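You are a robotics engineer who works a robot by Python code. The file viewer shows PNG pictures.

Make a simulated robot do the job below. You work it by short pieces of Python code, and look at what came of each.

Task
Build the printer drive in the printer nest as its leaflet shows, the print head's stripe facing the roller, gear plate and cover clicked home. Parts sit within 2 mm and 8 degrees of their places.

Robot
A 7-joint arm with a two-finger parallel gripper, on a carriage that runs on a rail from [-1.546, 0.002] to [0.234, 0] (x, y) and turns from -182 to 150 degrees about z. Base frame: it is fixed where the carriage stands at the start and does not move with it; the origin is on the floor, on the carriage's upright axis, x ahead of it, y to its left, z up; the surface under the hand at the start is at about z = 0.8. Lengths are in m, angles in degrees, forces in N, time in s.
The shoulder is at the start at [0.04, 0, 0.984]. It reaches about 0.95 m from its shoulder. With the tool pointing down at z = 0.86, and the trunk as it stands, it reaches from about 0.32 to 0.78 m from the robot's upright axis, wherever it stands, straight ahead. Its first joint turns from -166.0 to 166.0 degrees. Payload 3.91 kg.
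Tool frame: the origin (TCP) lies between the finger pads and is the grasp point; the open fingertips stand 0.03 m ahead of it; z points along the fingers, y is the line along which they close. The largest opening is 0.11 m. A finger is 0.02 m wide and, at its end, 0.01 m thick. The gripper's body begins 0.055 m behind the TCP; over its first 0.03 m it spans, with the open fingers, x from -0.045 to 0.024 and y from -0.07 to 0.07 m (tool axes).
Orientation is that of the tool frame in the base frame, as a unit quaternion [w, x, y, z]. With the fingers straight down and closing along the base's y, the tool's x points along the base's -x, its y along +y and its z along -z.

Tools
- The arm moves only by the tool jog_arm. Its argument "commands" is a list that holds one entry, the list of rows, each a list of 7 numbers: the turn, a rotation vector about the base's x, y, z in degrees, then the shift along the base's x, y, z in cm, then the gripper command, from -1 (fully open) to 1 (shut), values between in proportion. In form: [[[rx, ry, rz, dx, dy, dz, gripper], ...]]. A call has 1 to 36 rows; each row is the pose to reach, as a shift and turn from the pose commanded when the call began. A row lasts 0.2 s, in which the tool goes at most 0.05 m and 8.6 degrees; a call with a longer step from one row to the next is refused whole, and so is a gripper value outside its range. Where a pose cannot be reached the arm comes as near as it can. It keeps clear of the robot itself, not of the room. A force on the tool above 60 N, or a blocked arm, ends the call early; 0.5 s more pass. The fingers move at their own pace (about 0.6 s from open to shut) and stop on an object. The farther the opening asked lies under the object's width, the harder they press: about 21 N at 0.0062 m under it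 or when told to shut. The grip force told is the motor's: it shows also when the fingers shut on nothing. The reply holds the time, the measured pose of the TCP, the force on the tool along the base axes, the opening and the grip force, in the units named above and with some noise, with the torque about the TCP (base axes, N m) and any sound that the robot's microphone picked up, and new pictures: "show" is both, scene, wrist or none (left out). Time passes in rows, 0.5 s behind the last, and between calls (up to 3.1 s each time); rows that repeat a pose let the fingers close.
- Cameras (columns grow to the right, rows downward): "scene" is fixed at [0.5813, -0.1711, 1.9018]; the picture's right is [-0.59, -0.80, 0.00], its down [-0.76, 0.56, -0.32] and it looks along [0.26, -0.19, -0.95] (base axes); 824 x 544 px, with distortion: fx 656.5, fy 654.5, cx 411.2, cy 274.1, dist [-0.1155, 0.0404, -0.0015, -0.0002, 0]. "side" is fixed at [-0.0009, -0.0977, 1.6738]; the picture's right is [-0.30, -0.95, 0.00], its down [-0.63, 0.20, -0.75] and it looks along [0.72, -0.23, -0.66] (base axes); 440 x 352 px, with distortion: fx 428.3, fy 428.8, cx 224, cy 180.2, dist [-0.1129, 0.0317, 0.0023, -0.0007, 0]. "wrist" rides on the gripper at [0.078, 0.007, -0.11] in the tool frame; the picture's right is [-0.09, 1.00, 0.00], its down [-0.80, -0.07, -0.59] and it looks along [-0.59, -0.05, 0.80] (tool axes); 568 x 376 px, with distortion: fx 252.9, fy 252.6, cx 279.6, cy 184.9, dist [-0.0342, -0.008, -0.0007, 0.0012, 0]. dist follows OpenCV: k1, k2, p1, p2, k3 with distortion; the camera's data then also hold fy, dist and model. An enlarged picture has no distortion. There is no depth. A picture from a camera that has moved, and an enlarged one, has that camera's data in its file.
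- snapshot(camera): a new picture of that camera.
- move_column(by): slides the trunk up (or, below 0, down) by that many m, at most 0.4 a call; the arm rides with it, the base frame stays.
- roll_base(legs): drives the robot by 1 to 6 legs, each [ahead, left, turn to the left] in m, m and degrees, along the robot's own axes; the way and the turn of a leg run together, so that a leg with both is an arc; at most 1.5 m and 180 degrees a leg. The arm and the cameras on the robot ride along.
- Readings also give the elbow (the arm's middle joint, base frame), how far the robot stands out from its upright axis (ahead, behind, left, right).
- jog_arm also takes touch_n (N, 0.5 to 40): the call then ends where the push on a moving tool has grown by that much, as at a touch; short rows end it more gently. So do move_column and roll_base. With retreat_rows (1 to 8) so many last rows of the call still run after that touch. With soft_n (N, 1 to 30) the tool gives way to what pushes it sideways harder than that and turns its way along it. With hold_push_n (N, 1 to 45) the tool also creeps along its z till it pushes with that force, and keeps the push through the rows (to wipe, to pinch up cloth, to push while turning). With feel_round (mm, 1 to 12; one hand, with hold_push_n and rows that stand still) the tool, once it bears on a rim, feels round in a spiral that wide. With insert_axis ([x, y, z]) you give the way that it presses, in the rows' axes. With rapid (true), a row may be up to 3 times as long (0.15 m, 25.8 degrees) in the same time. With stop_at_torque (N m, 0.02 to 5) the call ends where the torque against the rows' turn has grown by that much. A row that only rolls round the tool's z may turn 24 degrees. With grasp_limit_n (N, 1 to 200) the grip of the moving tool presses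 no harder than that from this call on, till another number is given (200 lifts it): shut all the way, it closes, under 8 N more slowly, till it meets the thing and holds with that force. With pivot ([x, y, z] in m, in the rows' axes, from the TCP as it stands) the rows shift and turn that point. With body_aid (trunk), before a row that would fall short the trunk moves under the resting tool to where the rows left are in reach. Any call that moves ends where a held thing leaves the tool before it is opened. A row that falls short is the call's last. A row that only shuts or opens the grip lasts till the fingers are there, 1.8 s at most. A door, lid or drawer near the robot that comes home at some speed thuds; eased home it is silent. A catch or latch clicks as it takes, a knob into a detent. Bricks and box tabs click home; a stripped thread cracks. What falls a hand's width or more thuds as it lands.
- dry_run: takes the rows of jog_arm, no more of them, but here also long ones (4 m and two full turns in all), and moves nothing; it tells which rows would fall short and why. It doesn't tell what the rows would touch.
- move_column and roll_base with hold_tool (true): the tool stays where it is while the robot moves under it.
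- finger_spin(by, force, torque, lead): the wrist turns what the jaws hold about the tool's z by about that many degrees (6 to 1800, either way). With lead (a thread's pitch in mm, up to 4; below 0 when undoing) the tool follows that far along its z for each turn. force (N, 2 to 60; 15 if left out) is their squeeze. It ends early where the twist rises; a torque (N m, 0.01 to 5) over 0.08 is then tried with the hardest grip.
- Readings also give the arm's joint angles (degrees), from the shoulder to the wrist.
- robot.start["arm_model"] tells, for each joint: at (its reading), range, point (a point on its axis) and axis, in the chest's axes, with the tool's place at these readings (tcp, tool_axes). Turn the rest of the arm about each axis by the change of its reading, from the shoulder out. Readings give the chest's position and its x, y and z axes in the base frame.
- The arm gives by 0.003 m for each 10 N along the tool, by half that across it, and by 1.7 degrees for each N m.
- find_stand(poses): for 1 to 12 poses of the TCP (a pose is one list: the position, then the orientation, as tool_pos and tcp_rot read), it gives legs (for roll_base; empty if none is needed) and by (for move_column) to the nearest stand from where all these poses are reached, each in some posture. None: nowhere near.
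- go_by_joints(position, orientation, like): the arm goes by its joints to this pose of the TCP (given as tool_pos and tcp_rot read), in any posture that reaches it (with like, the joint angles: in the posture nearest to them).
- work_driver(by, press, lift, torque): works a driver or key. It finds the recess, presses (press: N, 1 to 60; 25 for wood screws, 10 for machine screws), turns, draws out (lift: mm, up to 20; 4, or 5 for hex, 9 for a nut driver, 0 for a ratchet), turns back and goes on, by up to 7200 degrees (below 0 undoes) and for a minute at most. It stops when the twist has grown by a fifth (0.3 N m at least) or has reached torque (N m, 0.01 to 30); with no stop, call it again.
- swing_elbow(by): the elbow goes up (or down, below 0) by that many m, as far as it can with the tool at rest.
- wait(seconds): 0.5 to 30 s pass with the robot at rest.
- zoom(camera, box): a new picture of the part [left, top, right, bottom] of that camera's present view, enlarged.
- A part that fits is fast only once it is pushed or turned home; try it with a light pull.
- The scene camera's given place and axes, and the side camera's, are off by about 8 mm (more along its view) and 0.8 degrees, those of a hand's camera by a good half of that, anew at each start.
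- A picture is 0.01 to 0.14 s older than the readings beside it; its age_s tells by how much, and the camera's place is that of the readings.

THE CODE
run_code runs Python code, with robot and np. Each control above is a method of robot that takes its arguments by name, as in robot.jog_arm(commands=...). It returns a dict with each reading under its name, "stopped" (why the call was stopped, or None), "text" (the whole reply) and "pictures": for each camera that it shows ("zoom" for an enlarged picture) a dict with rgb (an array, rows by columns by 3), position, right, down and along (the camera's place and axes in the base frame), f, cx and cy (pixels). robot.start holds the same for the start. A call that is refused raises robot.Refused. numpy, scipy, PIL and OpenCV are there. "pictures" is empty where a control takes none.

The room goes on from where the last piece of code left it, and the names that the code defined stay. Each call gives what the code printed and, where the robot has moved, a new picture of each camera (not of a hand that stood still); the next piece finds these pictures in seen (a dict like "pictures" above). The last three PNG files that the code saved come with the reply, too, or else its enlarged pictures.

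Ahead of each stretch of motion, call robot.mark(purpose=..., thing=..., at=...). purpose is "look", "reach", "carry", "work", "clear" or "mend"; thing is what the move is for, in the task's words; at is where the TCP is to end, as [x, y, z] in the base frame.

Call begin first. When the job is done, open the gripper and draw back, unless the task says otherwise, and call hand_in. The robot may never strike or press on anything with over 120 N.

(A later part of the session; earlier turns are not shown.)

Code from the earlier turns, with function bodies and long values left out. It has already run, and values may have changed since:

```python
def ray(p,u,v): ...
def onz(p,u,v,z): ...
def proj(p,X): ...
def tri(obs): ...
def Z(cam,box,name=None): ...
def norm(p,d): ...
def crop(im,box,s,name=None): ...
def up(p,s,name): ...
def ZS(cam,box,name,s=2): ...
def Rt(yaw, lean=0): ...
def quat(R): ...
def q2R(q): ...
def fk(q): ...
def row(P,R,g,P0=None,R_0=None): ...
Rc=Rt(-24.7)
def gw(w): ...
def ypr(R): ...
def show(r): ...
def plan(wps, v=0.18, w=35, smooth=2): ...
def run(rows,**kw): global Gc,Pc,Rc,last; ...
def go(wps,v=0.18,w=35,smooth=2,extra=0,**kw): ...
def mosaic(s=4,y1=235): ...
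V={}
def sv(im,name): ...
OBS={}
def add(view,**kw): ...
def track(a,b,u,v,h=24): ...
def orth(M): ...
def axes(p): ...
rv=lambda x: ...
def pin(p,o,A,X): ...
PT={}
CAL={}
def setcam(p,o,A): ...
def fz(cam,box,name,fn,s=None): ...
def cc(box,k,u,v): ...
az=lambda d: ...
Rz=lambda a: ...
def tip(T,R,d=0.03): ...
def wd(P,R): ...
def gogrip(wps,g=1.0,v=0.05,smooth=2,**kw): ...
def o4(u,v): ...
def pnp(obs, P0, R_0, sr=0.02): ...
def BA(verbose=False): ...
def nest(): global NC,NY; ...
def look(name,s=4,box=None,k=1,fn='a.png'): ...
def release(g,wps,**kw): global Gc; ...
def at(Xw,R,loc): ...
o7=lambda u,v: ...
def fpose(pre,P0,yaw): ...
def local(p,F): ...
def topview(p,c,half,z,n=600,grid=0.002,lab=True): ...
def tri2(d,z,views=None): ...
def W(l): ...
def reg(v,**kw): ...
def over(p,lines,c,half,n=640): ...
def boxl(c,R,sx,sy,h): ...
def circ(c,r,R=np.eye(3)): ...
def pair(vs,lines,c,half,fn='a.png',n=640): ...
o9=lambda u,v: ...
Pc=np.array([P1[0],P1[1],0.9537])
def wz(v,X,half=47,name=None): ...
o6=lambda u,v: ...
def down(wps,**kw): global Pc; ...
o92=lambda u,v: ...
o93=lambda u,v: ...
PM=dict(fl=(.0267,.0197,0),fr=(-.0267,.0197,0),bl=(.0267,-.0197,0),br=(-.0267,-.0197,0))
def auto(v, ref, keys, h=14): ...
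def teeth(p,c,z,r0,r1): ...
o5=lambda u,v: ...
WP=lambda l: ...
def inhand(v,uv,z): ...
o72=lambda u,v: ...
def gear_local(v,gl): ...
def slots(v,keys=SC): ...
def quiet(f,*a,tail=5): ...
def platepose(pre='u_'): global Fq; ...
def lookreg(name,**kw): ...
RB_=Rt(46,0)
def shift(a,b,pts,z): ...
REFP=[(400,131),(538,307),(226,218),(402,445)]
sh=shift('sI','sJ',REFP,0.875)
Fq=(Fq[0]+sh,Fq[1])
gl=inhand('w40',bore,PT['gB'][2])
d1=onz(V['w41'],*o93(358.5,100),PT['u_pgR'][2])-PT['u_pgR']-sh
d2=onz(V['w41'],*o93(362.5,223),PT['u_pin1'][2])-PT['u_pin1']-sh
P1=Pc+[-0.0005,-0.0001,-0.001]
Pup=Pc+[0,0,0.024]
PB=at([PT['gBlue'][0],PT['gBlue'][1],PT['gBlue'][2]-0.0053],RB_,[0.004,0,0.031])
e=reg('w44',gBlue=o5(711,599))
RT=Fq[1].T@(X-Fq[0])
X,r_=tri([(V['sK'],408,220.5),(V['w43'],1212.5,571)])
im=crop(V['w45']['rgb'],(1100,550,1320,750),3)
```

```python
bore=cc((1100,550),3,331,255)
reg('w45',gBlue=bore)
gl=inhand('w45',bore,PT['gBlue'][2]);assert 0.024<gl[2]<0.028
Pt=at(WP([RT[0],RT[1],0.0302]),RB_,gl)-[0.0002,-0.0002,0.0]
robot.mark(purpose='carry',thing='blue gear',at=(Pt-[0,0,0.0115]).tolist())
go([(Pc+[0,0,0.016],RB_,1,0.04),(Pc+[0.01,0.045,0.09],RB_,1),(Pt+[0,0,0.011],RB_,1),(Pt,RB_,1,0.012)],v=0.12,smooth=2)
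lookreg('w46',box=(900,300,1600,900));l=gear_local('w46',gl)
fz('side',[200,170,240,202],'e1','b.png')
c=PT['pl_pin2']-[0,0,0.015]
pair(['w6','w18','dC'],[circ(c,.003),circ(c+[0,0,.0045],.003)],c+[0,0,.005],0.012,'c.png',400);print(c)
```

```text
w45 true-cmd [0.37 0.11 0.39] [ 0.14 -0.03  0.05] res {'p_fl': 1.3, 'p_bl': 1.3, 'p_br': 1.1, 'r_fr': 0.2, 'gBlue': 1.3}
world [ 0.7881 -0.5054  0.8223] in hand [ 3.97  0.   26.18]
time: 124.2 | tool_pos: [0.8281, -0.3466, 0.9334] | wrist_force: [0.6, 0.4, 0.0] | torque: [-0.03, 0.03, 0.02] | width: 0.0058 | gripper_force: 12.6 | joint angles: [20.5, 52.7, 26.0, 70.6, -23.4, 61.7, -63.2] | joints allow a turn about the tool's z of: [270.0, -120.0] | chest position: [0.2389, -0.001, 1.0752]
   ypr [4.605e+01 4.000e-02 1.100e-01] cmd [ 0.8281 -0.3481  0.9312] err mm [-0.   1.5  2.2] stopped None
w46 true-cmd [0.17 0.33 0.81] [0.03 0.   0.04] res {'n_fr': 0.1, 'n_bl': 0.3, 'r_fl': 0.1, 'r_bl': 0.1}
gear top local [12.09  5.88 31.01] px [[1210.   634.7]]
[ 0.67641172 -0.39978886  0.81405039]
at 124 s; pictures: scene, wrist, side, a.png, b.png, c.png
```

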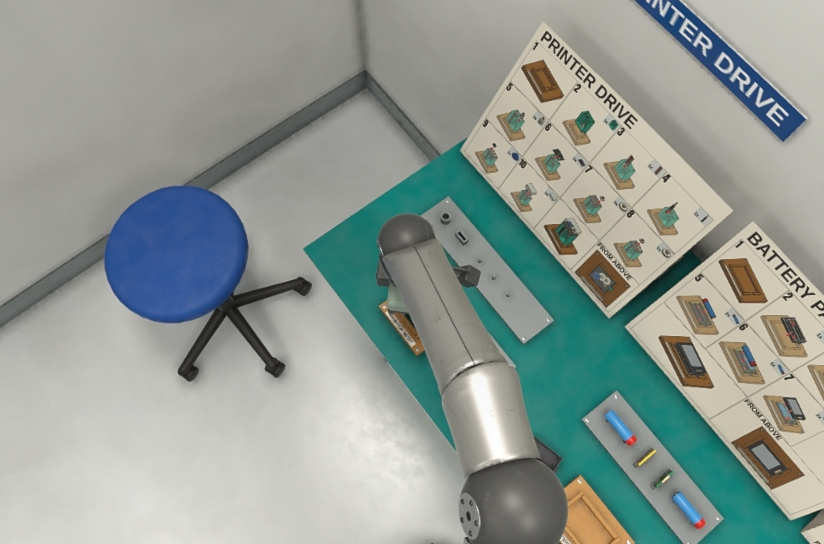

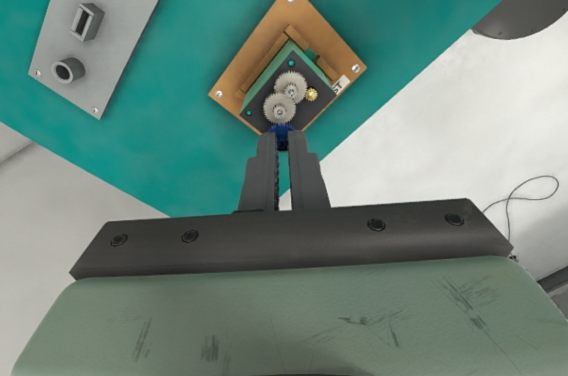

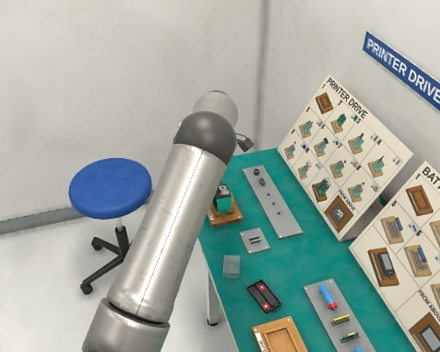

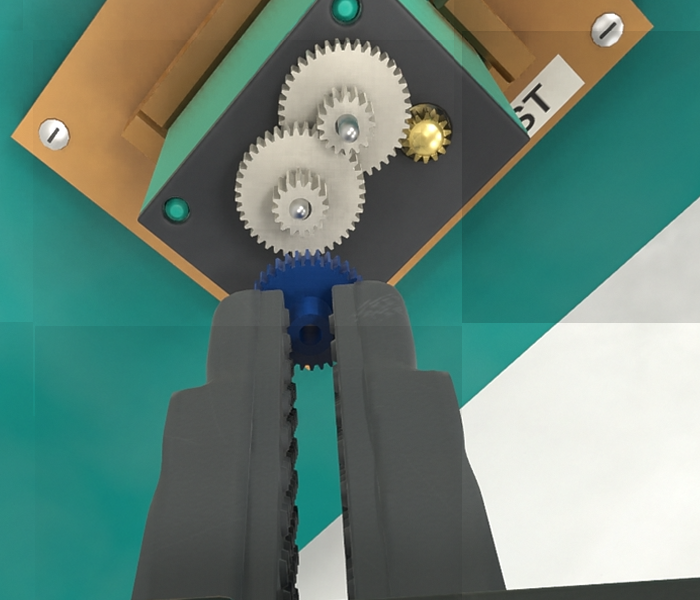

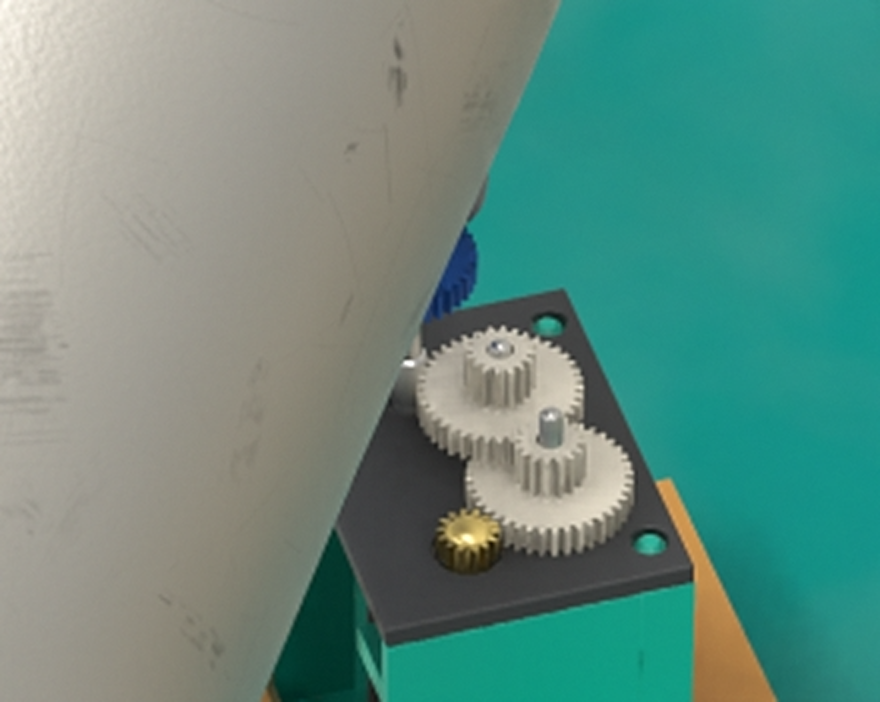

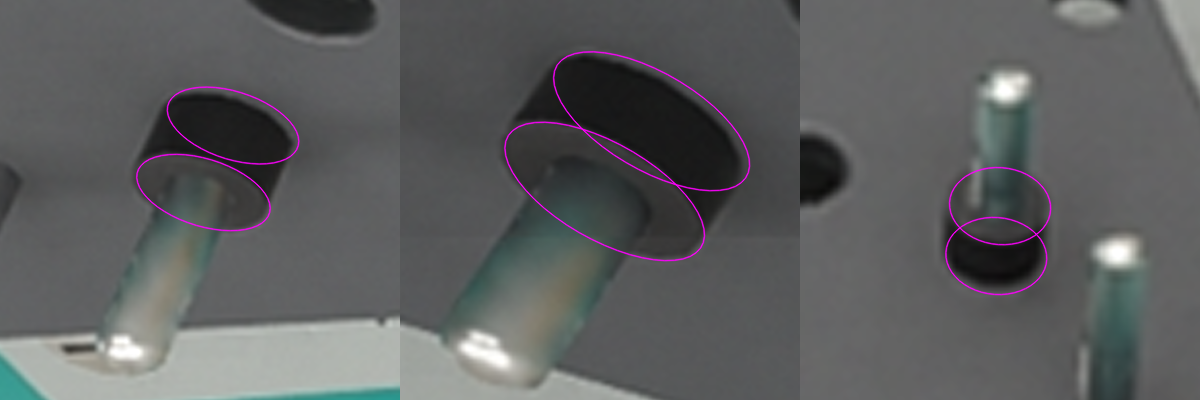

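```python
P1=Pc+[0.0002,-0.00035,-0.0015]
r=down([(P1,Rc,1,0.004),(P1+[0,0,-0.004],Rc,1,0.007),(P1+[0,0,-0.012],Rc,1,0.011)],touch_n=5)
lookreg('w47',box=(1000,350,1500,850));l=gear_local('w47',gl)
fz('side',[200,170,240,202],'e2','b.png');
```

```text
time: 126.7 | tool_pos: [0.8268, -0.3487, 0.9187] | wrist_force: [0.4, 0.2, 3.5] | torque: [0.01, 0.03, -0.05] | width: 0.0058 | gripper_force: 12.4 | joint angles: [20.4, 53.7, 25.6, 70.9, -23.7, 60.4, -63.1] | joints allow a turn about the tool's z of: [270.0, -120.0] | chest position: [0.2386, -0.0008, 1.0752]
   ypr [ 4.605e+01 -1.100e-01  4.000e-02] cmd [ 0.8283 -0.3484  0.9177] err mm [-1.5 -0.3  1. ] stopped None
w47 true-cmd [-0.3   0.05  1.  ] [-0.04  0.03 -0.01] res {'n_fr': 0.1, 'n_bl': 0.4, 'r_fl': 0.1, 'r_bl': 0.1}
gear top local [11.78  5.24 17.71] px [[1210.   634.7]]
at 127 s; pictures: scene, wrist, side, a.png, b.png
```

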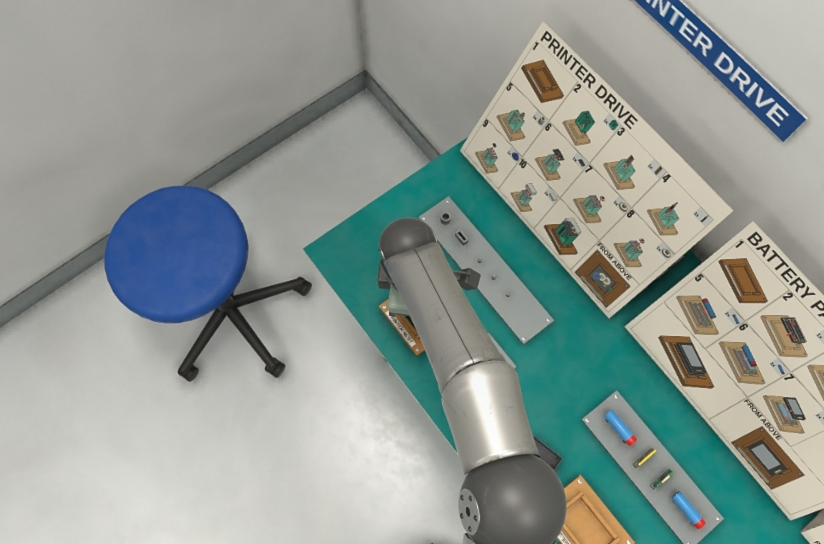

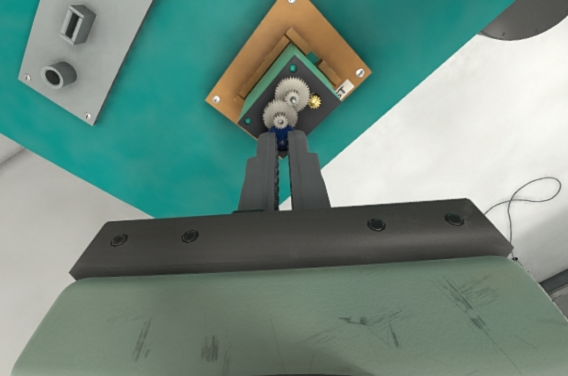

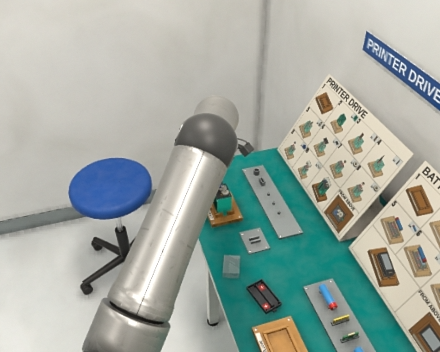

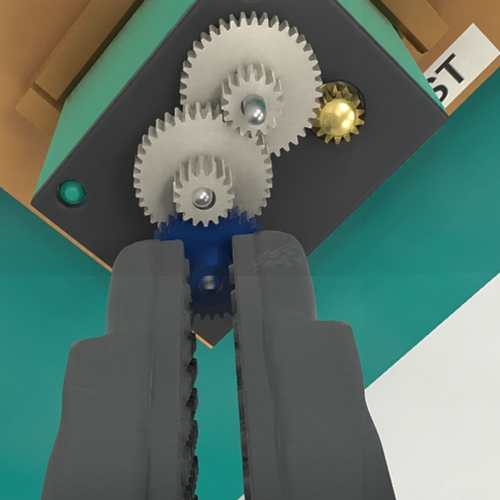

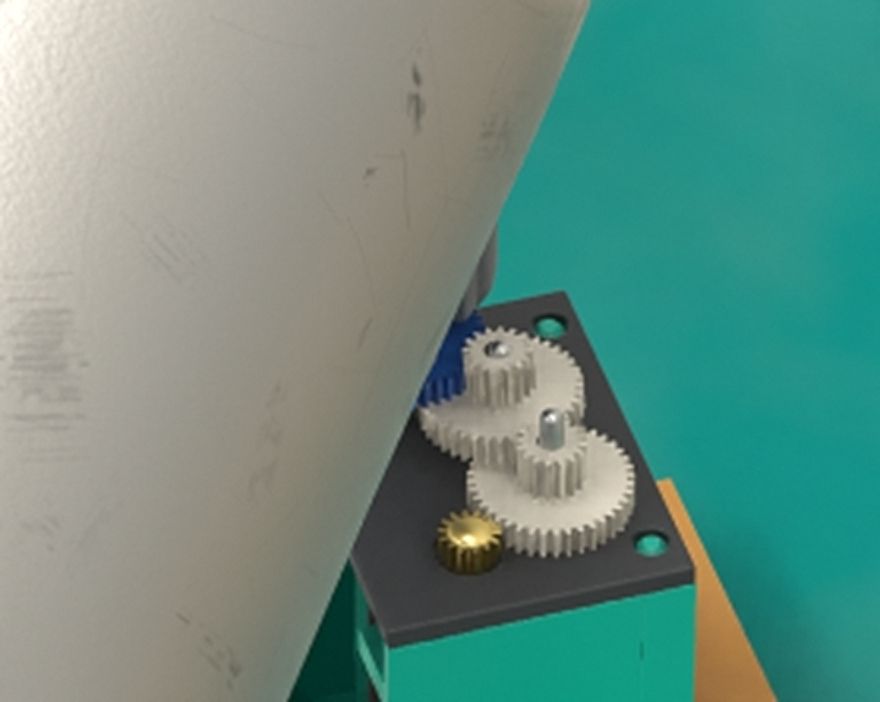

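```python
Pup=Pc+[0,0,0.024]
robot.mark(purpose='clear',thing='blue gear',at=Pup.tolist())
release(gw(0.0125),[(Pup,Rc,gw(0.0125))],v=0.06,smooth=1)
lookreg('w48',box=(1000,250,1500,750),fn='b.png')
CC=np.mean([PT['c_'+k] for k in PM],0);cy_=az(PT['c_fl']+PT['c_bl']-PT['c_fr']-PT['c_br']);print(CC,cy_)
Rv=Rt(cy_+90,0);Pv=at(CC-[0,0,0.011],Rv,[0,0,0.031])
robot.mark(purpose='reach',thing='cover',at=Pv.tolist())
go([(Pc+[-0.09,0.012,0.0],Rt(56,0),gw(0.045)),(Pv+[0.004,0,0.036],Rv,gw(0.072)),(Pv+[0,0,0.021],Rv,gw(0.072),0.028)],v=0.14,smooth=3)
e=lookreg('w49',box=(500,0,1900,900))
fz('scene',[385,275,455,335],'sL','c.png');
```

```text
time: 128.7 | tool_pos: [0.8276, -0.3491, 0.9426] | wrist_force: [-0.5, -0.2, 0.1] | torque: [0.02, -0.02, 0.03] | width: 0.0128 | gripper_force: 0.0 | joint angles: [20.5, 52.2, 26.1, 69.9, -23.0, 62.9, -63.7] | joints allow a turn about the tool's z of: [270.0, -120.0] | chest position: [0.2388, -0.0009, 1.0752]
   ypr [4.605e+01 4.000e-02 1.100e-01] cmd [ 0.8283 -0.3484  0.9417] err mm [-0.7 -0.7  0.9] stopped None
w48 true-cmd [ 0.66 -0.79  0.01] [ 0.03 -0.01  0.05] res {'n_fr': 0.2, 'n_bl': 0.2, 'r_fl': 0.1, 'r_bl': 0.0}
[ 0.61017656 -0.31800114  0.81975893] -21.51740717552619
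time: 132.1 | tool_pos: [0.6105, -0.3178, 0.8616] | wrist_force: [0.3, -0.4, -0.1] | torque: [0.05, 0.02, 0.01] | width: 0.0717 | gripper_force: 0.0 | joint angles: [39.4, 37.6, 26.9, 117.3, -31.3, 31.9, -83.7] | joints allow a turn about the tool's z of: [340.0, -120.0] | chest position: [0.2388, -0.001, 1.0752]
   ypr [ 6.881e+01 -6.000e-02 -9.000e-02] cmd [ 0.6102 -0.318   0.8608] err mm [0.3 0.2 0.8] stopped None
w49 true-cmd [ 0.2  -0.15  0.79] [-0.03 -0.06  0.12] res {'n_fr': 0.1, 'n_br': 0.3, 'p_fl': 0.2, 'p_bl': 0.2}
at 132 s; pictures: scene, wrist, side, b.png, a.png, c.png
```

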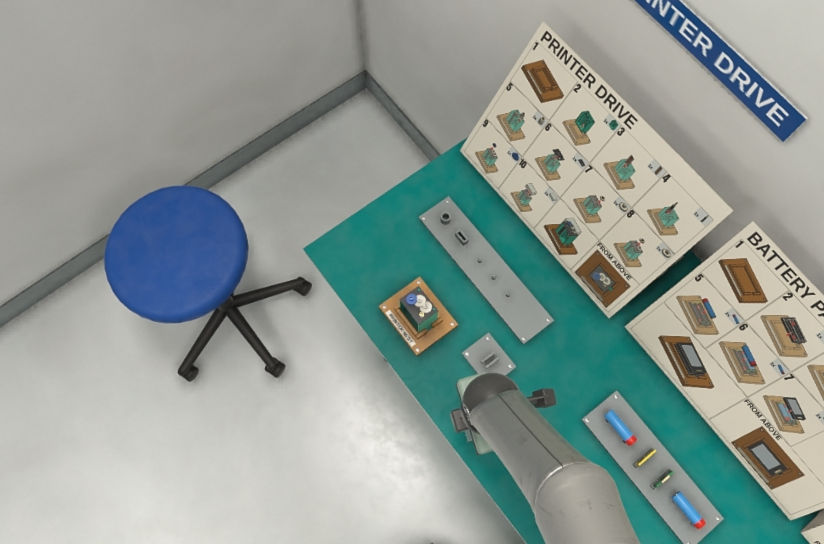

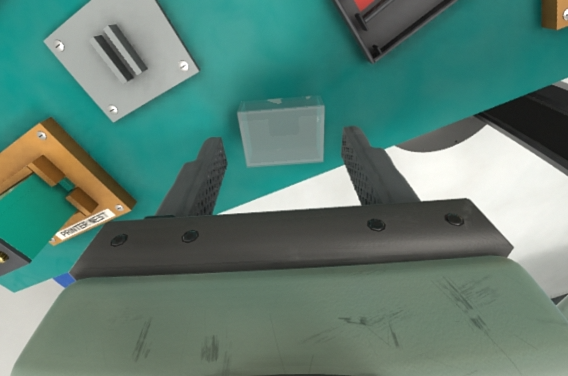

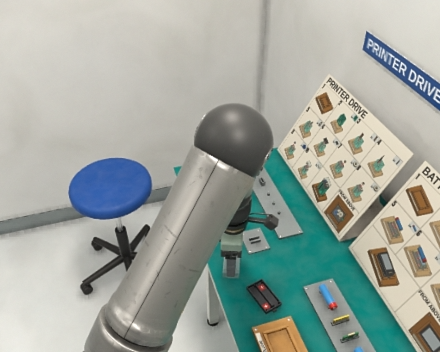

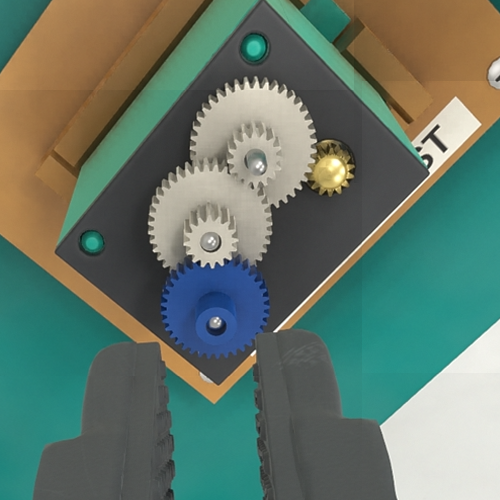

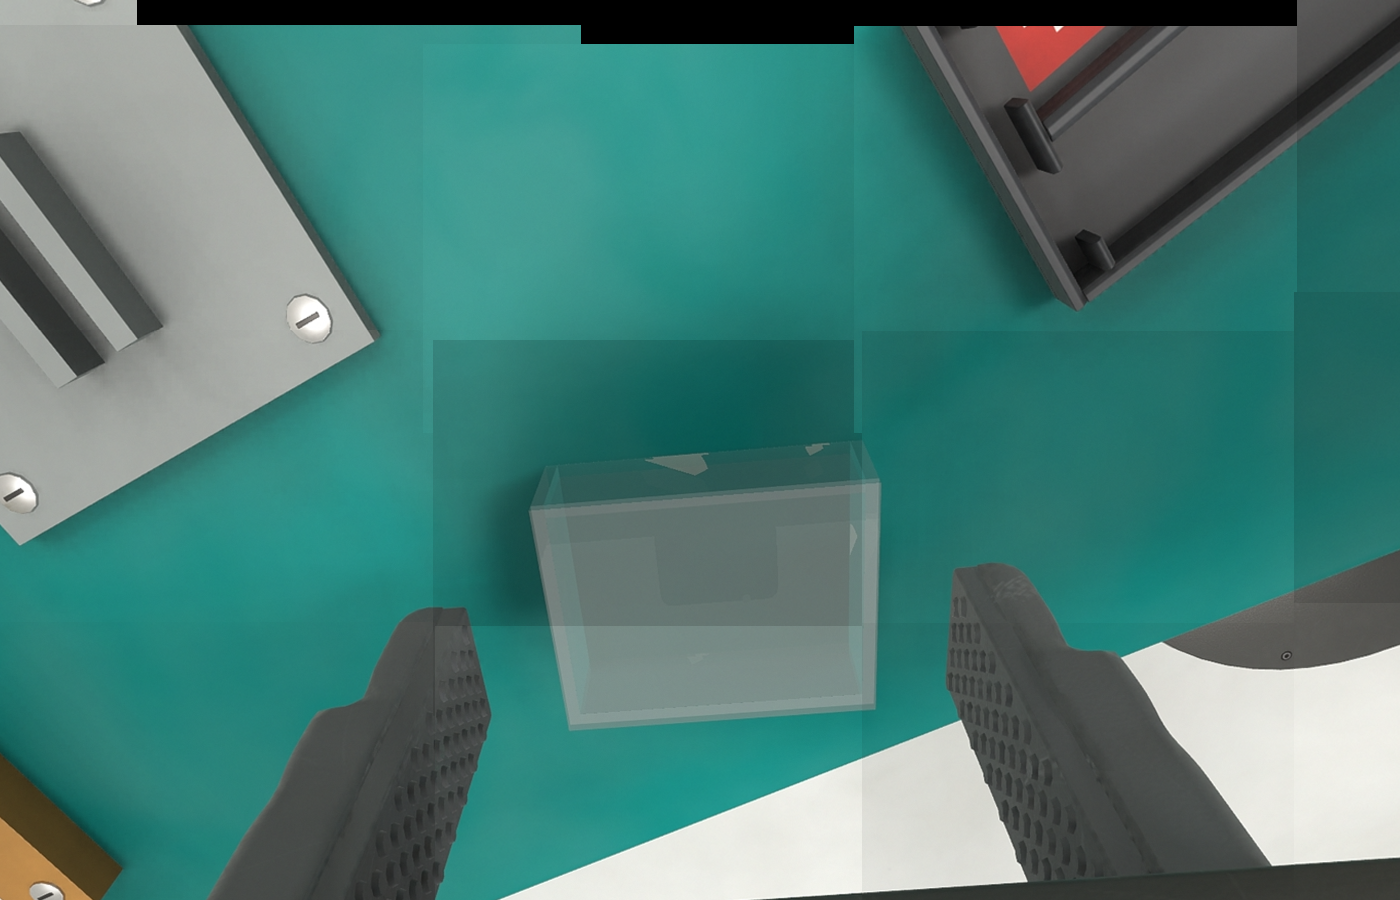

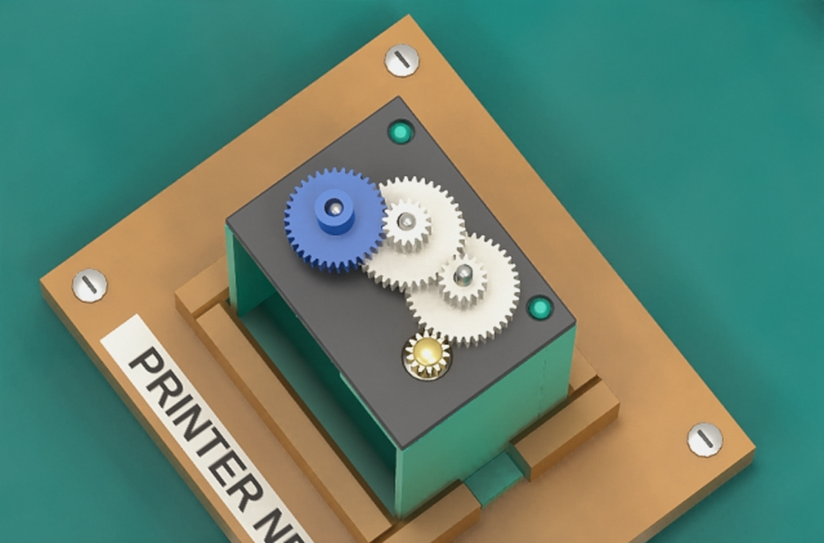

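```python
sh3=shift('sJ','sL',REFP,0.875);Fq=(Fq[0]+sh3,Fq[1])
CM=dict(fl=(.0269,.01995,0),fr=(-.0269,.01995,0),bl=(.0269,-.01995,0),br=(-.0269,-.01995,0))
add('w49',c_bl=o5(529,511),c_br=o5(881,481),c_fl=o5(570,730),c_fr=o5(875,709))
Fc=pnp([(V[v],CM[k[2:]],OBS[(v,k)]) for v,k in OBS if k[:2]=='c_'],CC,Rz(cy_),sr=np.array([.002,.002,.05]))
X=tri([(V['w49'],*o5(547,466)),(V['w25'],*o6(266,306))]);print('bottom corner',X)
cy_=az(Fc[1][:,0]);Rv=Rt(cy_+90-0.1,0)
Pv=at(Fc[0]-[0,0,0.011],Rv,[0,0,0.031])-e
gogrip([(Pv,Rv,gw(0.063))],v=0.035,grasp_limit_n=200)
e=lookreg('w50',box=(950,400,1450,850),k=2)
```

```text
shift mm [[-0.29, 0.05], [-0.3, -0.05], [-0.38, 0.09], [-0.38, -0.05]]
pose [ 0.6101 -0.3179  0.8202] zyx [-2.14e+01  5.00e-02  1.00e-02] sd mm [0.04 0.04 0.12] res [-0.6 -1.4 -1.  -0.5  0.9  2.   0.  -0.2  0.3  0.9 -0.4 -0.8 -1.  -1.3
 -0.7  0.1 -1.7 -0.7 -0.5 -1.2 -0.9  0.1 -0.8  0.2  0.1 -1.2]
bottom corner (array([ 0.62767188, -0.34611934,  0.79870394]), array([0., 0.]))
time: 134.4 | tool_pos: [0.6091, -0.3179, 0.8394] | wrist_force: [0.1, -0.5, 0.7] | torque: [0.02, -0.01, -0.01] | width: 0.0533 | gripper_force: 20.8 | joint angles: [37.7, 40.2, 24.7, 117.2, -33.2, 29.4, -82.1] | joints allow a turn about the tool's z of: [340.0, -120.0] | chest position: [0.2389, -0.0009, 1.0752]
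   ypr [68.81 -0.    0.  ] cmd [ 0.6099 -0.3177  0.8394] err mm [-0.8 -0.2  0. ] stopped None
w50 true-cmd [0.19 0.09 0.19] [ 0.02 -0.02  0.13] res {'n_br': 0.1, 'p_fl': 0.2, 'p_bl': 0.2}
at 134 s; pictures: scene, wrist, side, a.png
```

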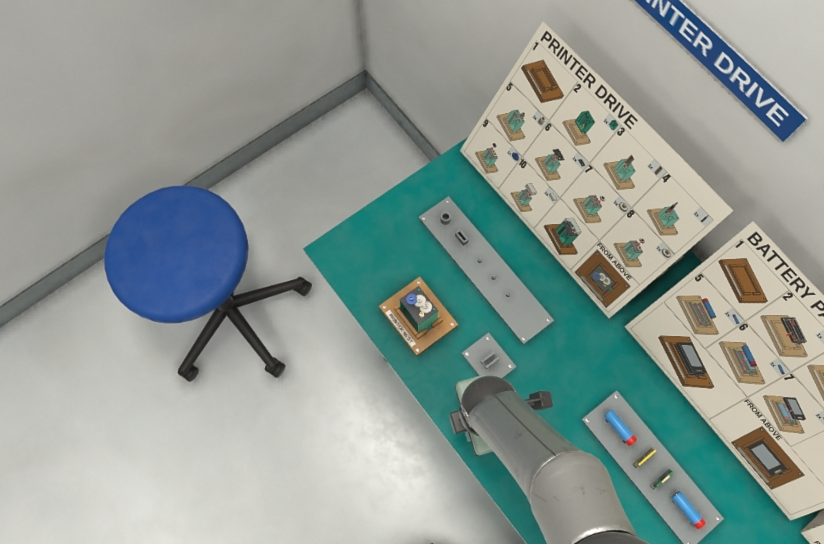

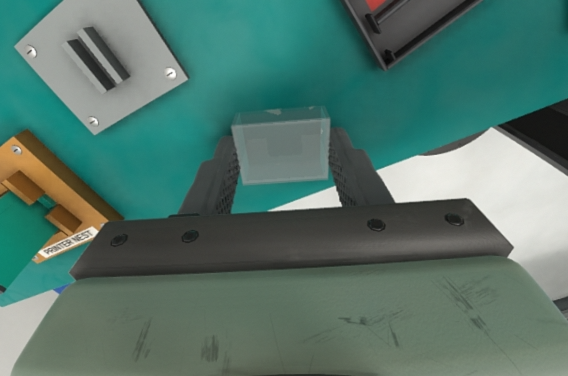

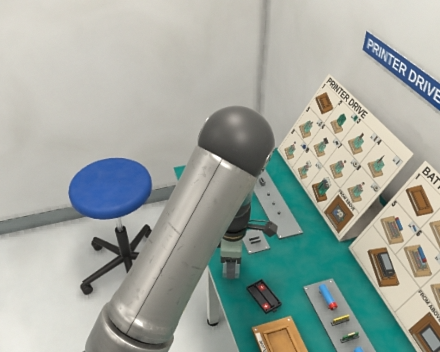

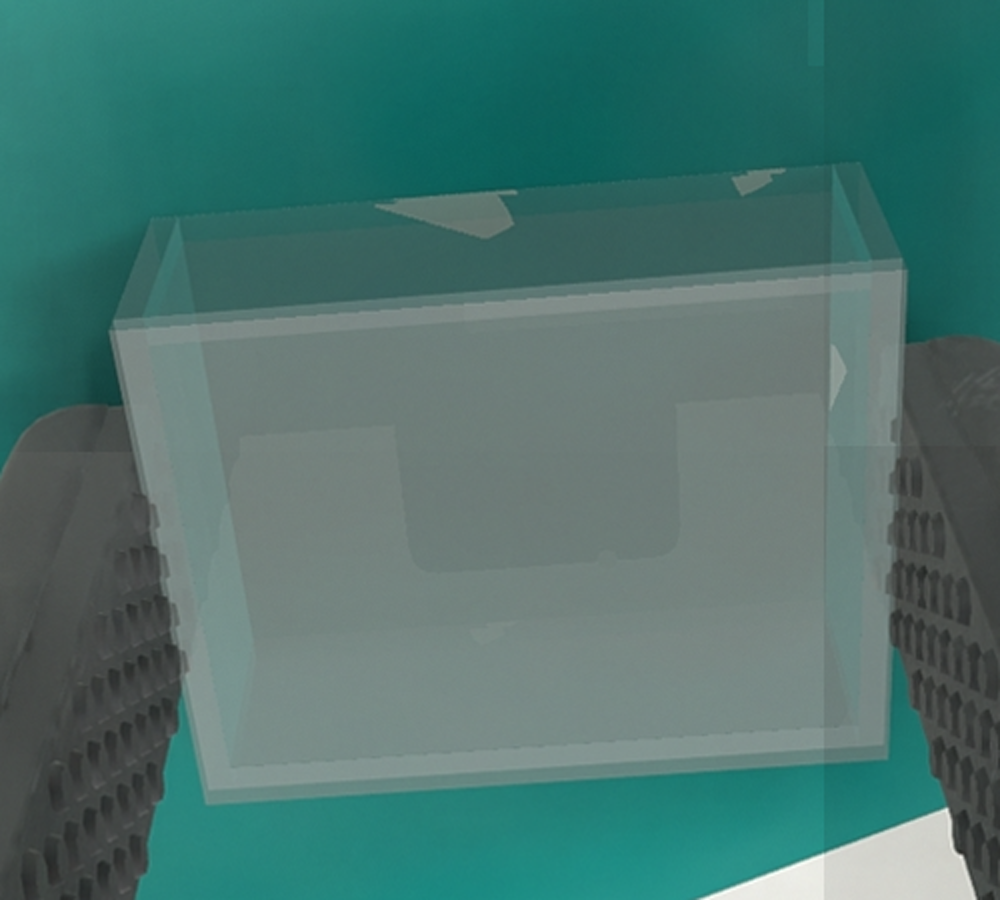

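```python
b=(950,400);cp=dict(bl=cc(b,2,109,330),br=cc(b,2,908,269),fl=cc(b,2,206,805),fr=cc(b,2,888,758))
P,R=CAL['Tw50']
q={k:onz(V['w50'],*cp[k],Fc[0][2]) for k in cp};Cw=np.mean(list(q.values()),0);cyw=az(q['fl']+q['bl']-q['fr']-q['br']);print(Cw,cyw,np.linalg.norm(q['bl']-q['br']),np.linalg.norm(q['bl']-q['fl']))
cl=R.T@(Cw-P);cR=R.T@Rz(cyw)
Rv2=Rz(az(Fq[1][:,0])-cyw)@Rc
Pt=at(WP([0,0,0.0215+0.0045]),Rv2,cl)
robot.mark(purpose='carry',thing='cover',at=(Pt-[0,0,0.0045]).tolist())
go([(Pc+[0,0,0.015],Rc,1,0.05),(Pc+[0.08,-0.015,0.104],Rt(80,0),1),(Pt+[0,0,0.027],Rv2,1),(Pt+[0,0,0.018],Rv2,1,0.015),(Pt,Rv2,1,0.02)],v=0.13,smooth=2)
e=lookreg('w51',box=(800,150,1700,850));l=gear_local('w51',cl);print('yaw rel',az((CAL['Tw51'][1]@cR)[:,0])-az(Fq[1][:,0]))
fz('side',[200,170,240,202],'e3','b.png');
```

```text
[ 0.61005735 -0.31771447  0.82018283] -21.5514939430666 0.05397812474307004 0.04001878614524127
time: 138.8 | tool_pos: [0.8135, -0.3573, 0.921] | wrist_force: [-0.5, 0.6, 0.8] | torque: [0.0, 0.0, -0.03] | width: 0.0533 | gripper_force: 20.9 | joint angles: [27.3, 54.7, 35.4, 73.5, -32.7, 61.6, -102.2] | joints allow a turn about the tool's z of: [320.0, -80.0] | chest position: [0.2389, -0.001, 1.0751]
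   ypr [89.51 -0.16 -0.16] cmd [ 0.8131 -0.3563  0.9202] err mm [ 0.4 -1.   0.8] stopped None
w51 true-cmd [ 0.44 -0.76  0.04] [-0.08 -0.06 -0.18] res {'n_bl': 0.5, 'n_br': 0.2, 'p_fl': 0.5}
gear top local [ 0.47 -0.79 26.04] px [[1213.   679.6]]
yaw rel -0.31495246637173085
at 139 s; pictures: scene, wrist, side, a.png, b.png
```

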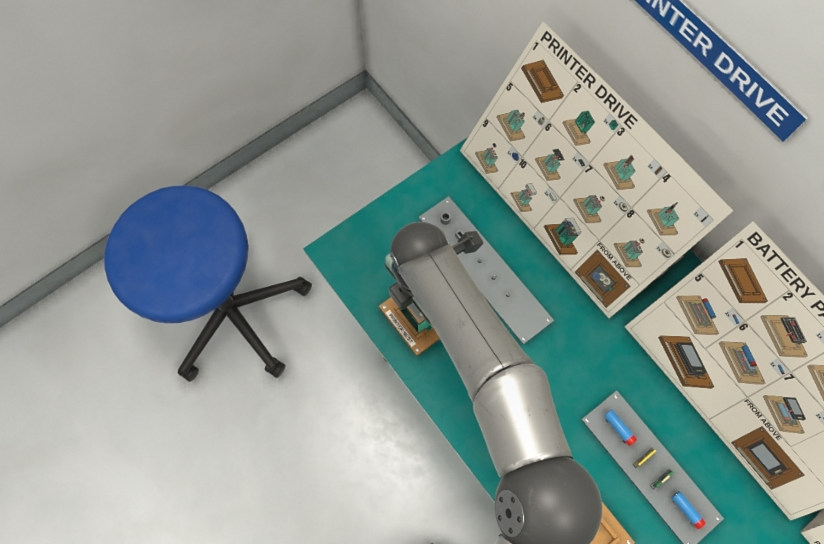

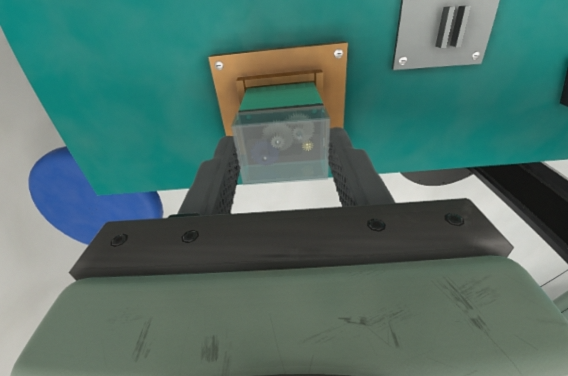

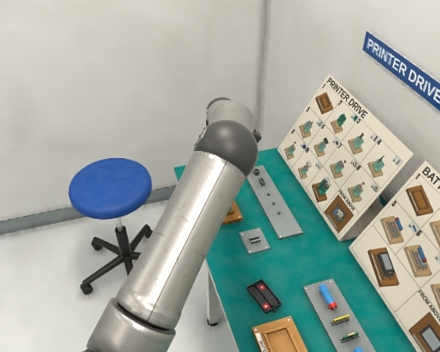

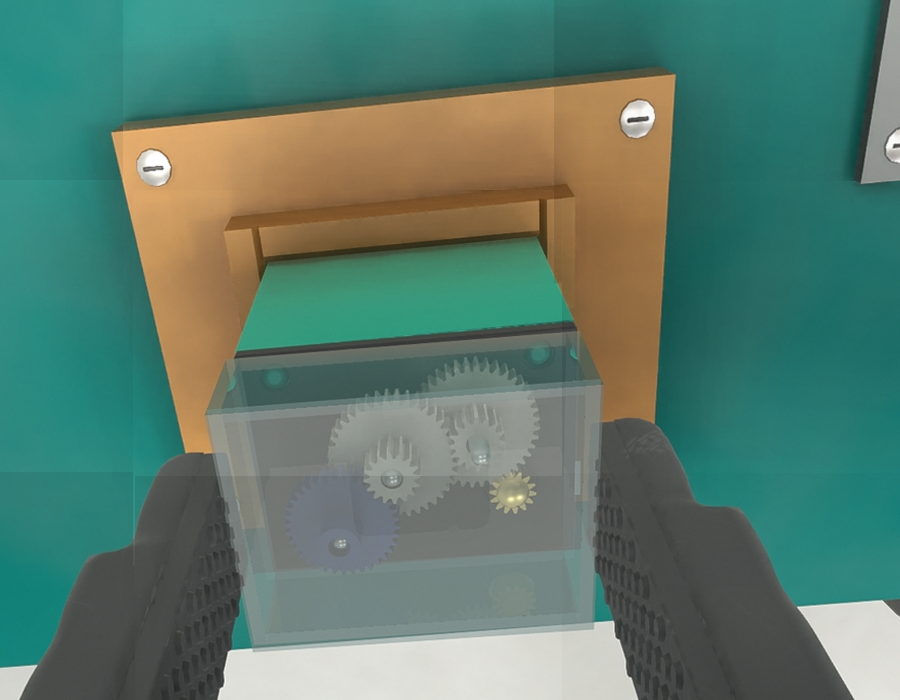

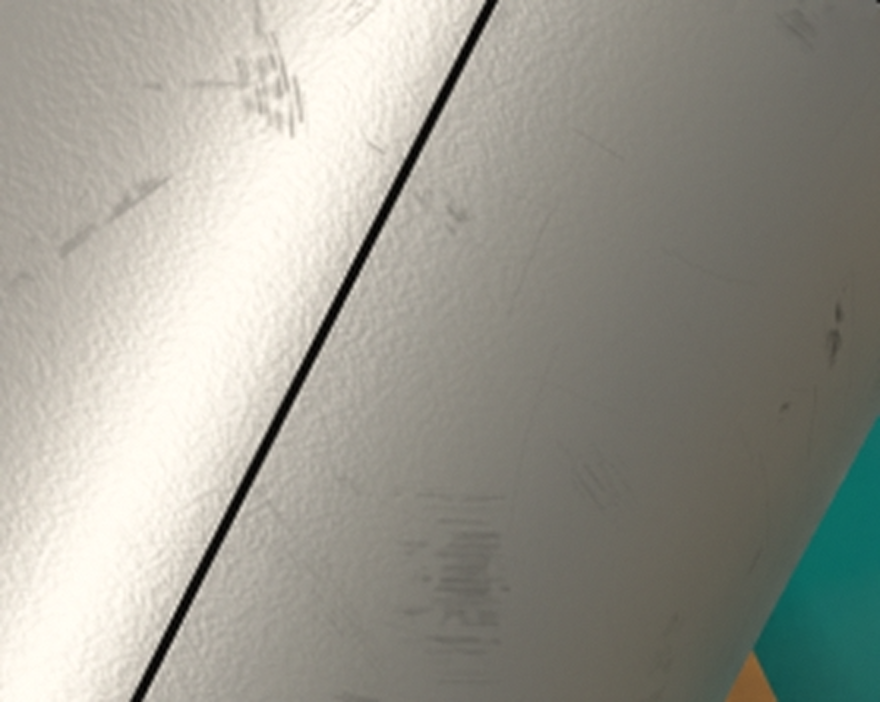

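```python
wz('w51',WP([0,-.012,0.0]),58)
P,R=CAL['Tw51'];Cb=P+R@cl-[0,0,0.0215]
a=over(V['w51z'],boxl(WP([0,0,-.003]),Fq[1],.054,.04,0.003)[:2]+[circ(WP([s*.0209,-.0159,0]),.0025) for s in(1,-1)],WP([0,-.016,0]),0.032,1300)['rgb'][430:800]
b=over(V['w51z'],boxl(Cb,R@cR,.054,.04,0.0)[:1],WP([0,-.016,0]),0.032,1300)['rgb'][430:800]
sv(np.vstack([a,b]),'a.png')
```

```text
at 139 s; pictures: a.png
```

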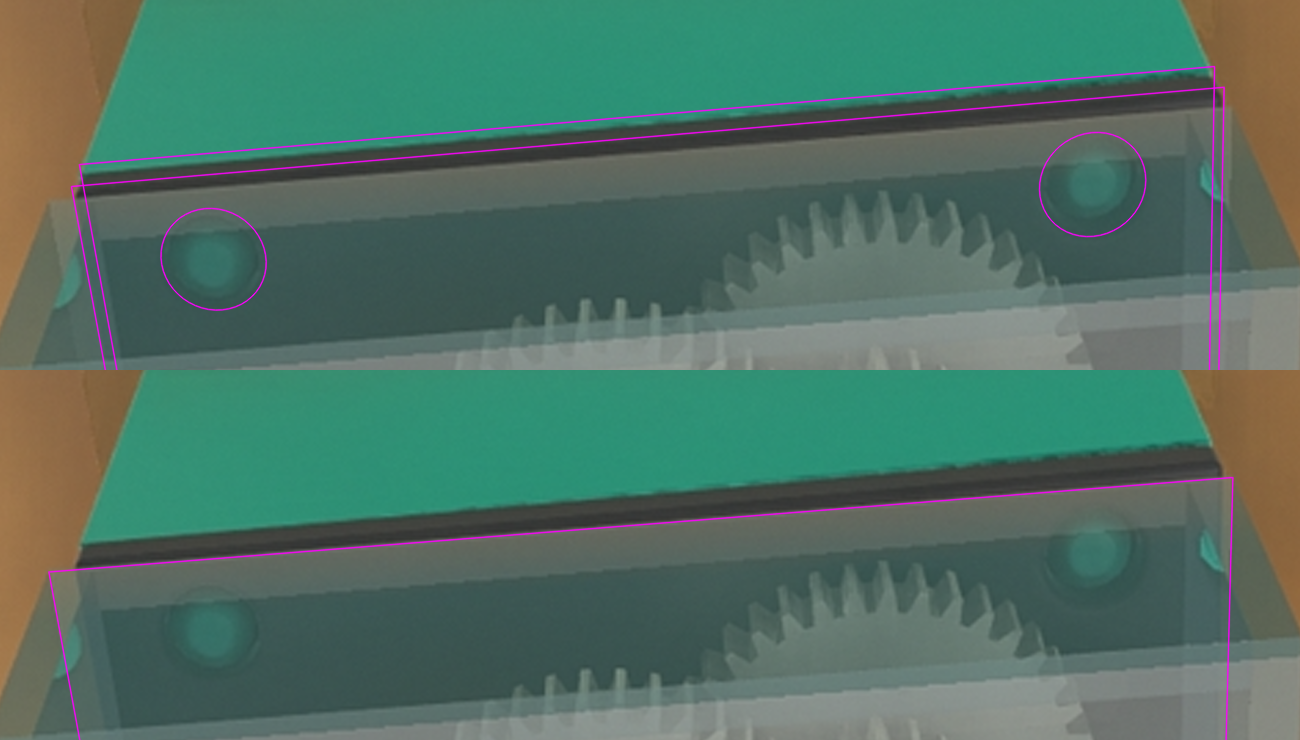

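```python
R1=Rz(0.3)@Rc;P1=Pc+[-0.00042,0.00088,-0.0008]
robot.mark(purpose='work',thing='cover',at=(P1+[0,0,-0.0037]).tolist())
r=down([(P1,R1,1,0.003),(P1+[0,0,-0.0155],R1,1,0.008)],touch_n=26)
e=lookreg('w52',box=(950,400,1450,850),k=2);l=gear_local('w52',cl)
```

```text
time: 141.8 | tool_pos: [0.8138, -0.3567, 0.9168] | wrist_force: [-0.2, 0.7, 23.8] | torque: [0.09, 0.12, 0.03] | width: 0.0537 | gripper_force: 21.0 | joint angles: [27.2, 55.1, 35.3, 73.6, -32.9, 60.9, -102.5] | joints allow a turn about the tool's z of: [320.0, -80.0] | chest position: [0.238, -0.0012, 1.0741] | heard: snap
   ypr [89.92 -0.24 -0.41] cmd [ 0.8127 -0.3554  0.9039] err mm [ 1.1 -1.3 12.9] stopped None
w52 true-cmd [ 0.66 -0.54 10.94] [-0.15 -0.21  0.  ] res {'n_bl': 0.8, 'n_br': 0.7}
gear top local [ 0.29  0.3  20.64] px [[1213.   679.6]]
at 142 s; pictures: scene, wrist, side, a.png
```

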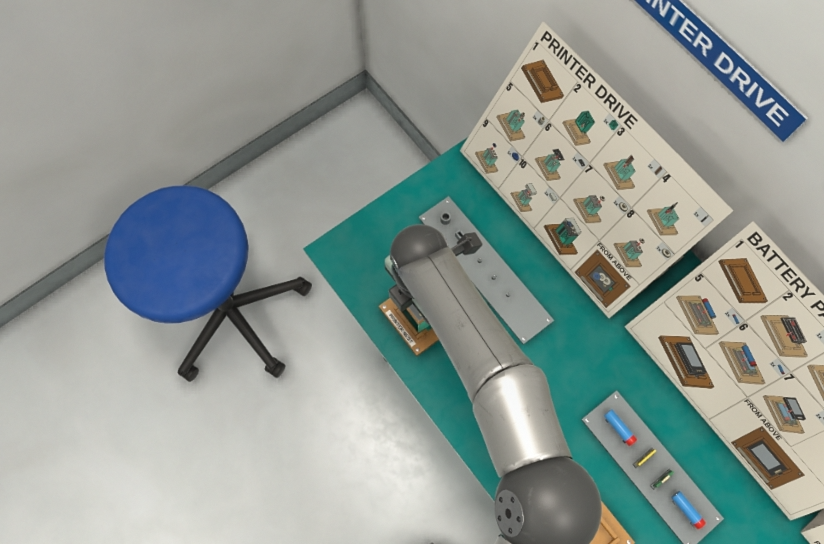

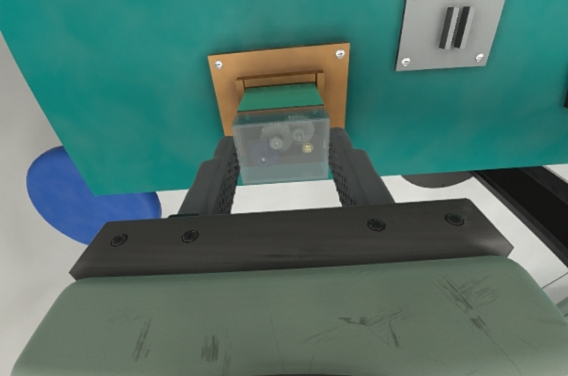

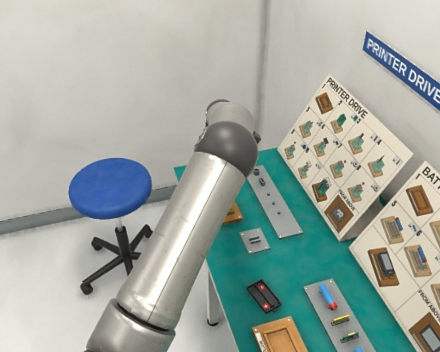

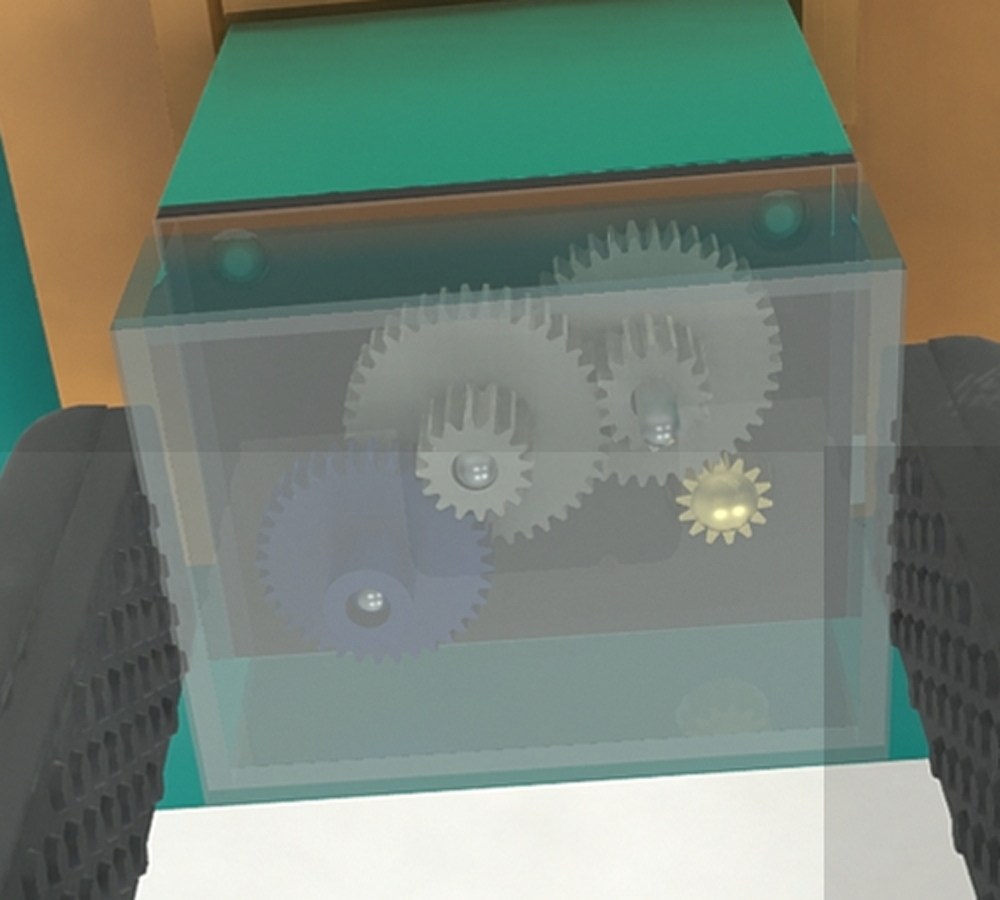

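```python
Pseat=np.array([Pc[0],Pc[1],0.9154])
robot.mark(purpose='work',thing='cover',at=(Pseat+[0,0,0.003]).tolist())
go([(Pseat+[0,0,0.0032],Rc,1)],v=0.016)
e=lookreg('w53',box=(950,300,1450,850),k=1);l=gear_local('w53',cl)
sv(np.hstack([crop(V[v]['rgb'],(900,230,1520,830),1.2) for v in('w52','w53')]),'a.png')
```

```text
time: 143.4 | tool_pos: [0.8122, -0.3554, 0.9188] | wrist_force: [0.0, 0.6, -1.1] | torque: [-0.02, -0.01, 0.01] | width: 0.0532 | gripper_force: 20.5 | joint angles: [27.4, 54.7, 35.3, 74.0, -32.7, 61.1, -102.6] | joints allow a turn about the tool's z of: [320.0, -80.0] | chest position: [0.2388, -0.0002, 1.0741]
   ypr [ 8.992e+01 -8.000e-02 -2.400e-01] cmd [ 0.8127 -0.3554  0.9186] err mm [-0.5  0.   0.2] stopped None
w53 true-cmd [ 0.01 -0.3  -0.59] [-0.04 -0.12 -0.03] res {'n_bl': 0.2, 'n_br': 0.1, 'p_fl': 0.2}
gear top local [-0.38  0.57 23.82] px [[1213.   679.6]]
at 143 s; pictures: scene, wrist, side, a.png
```

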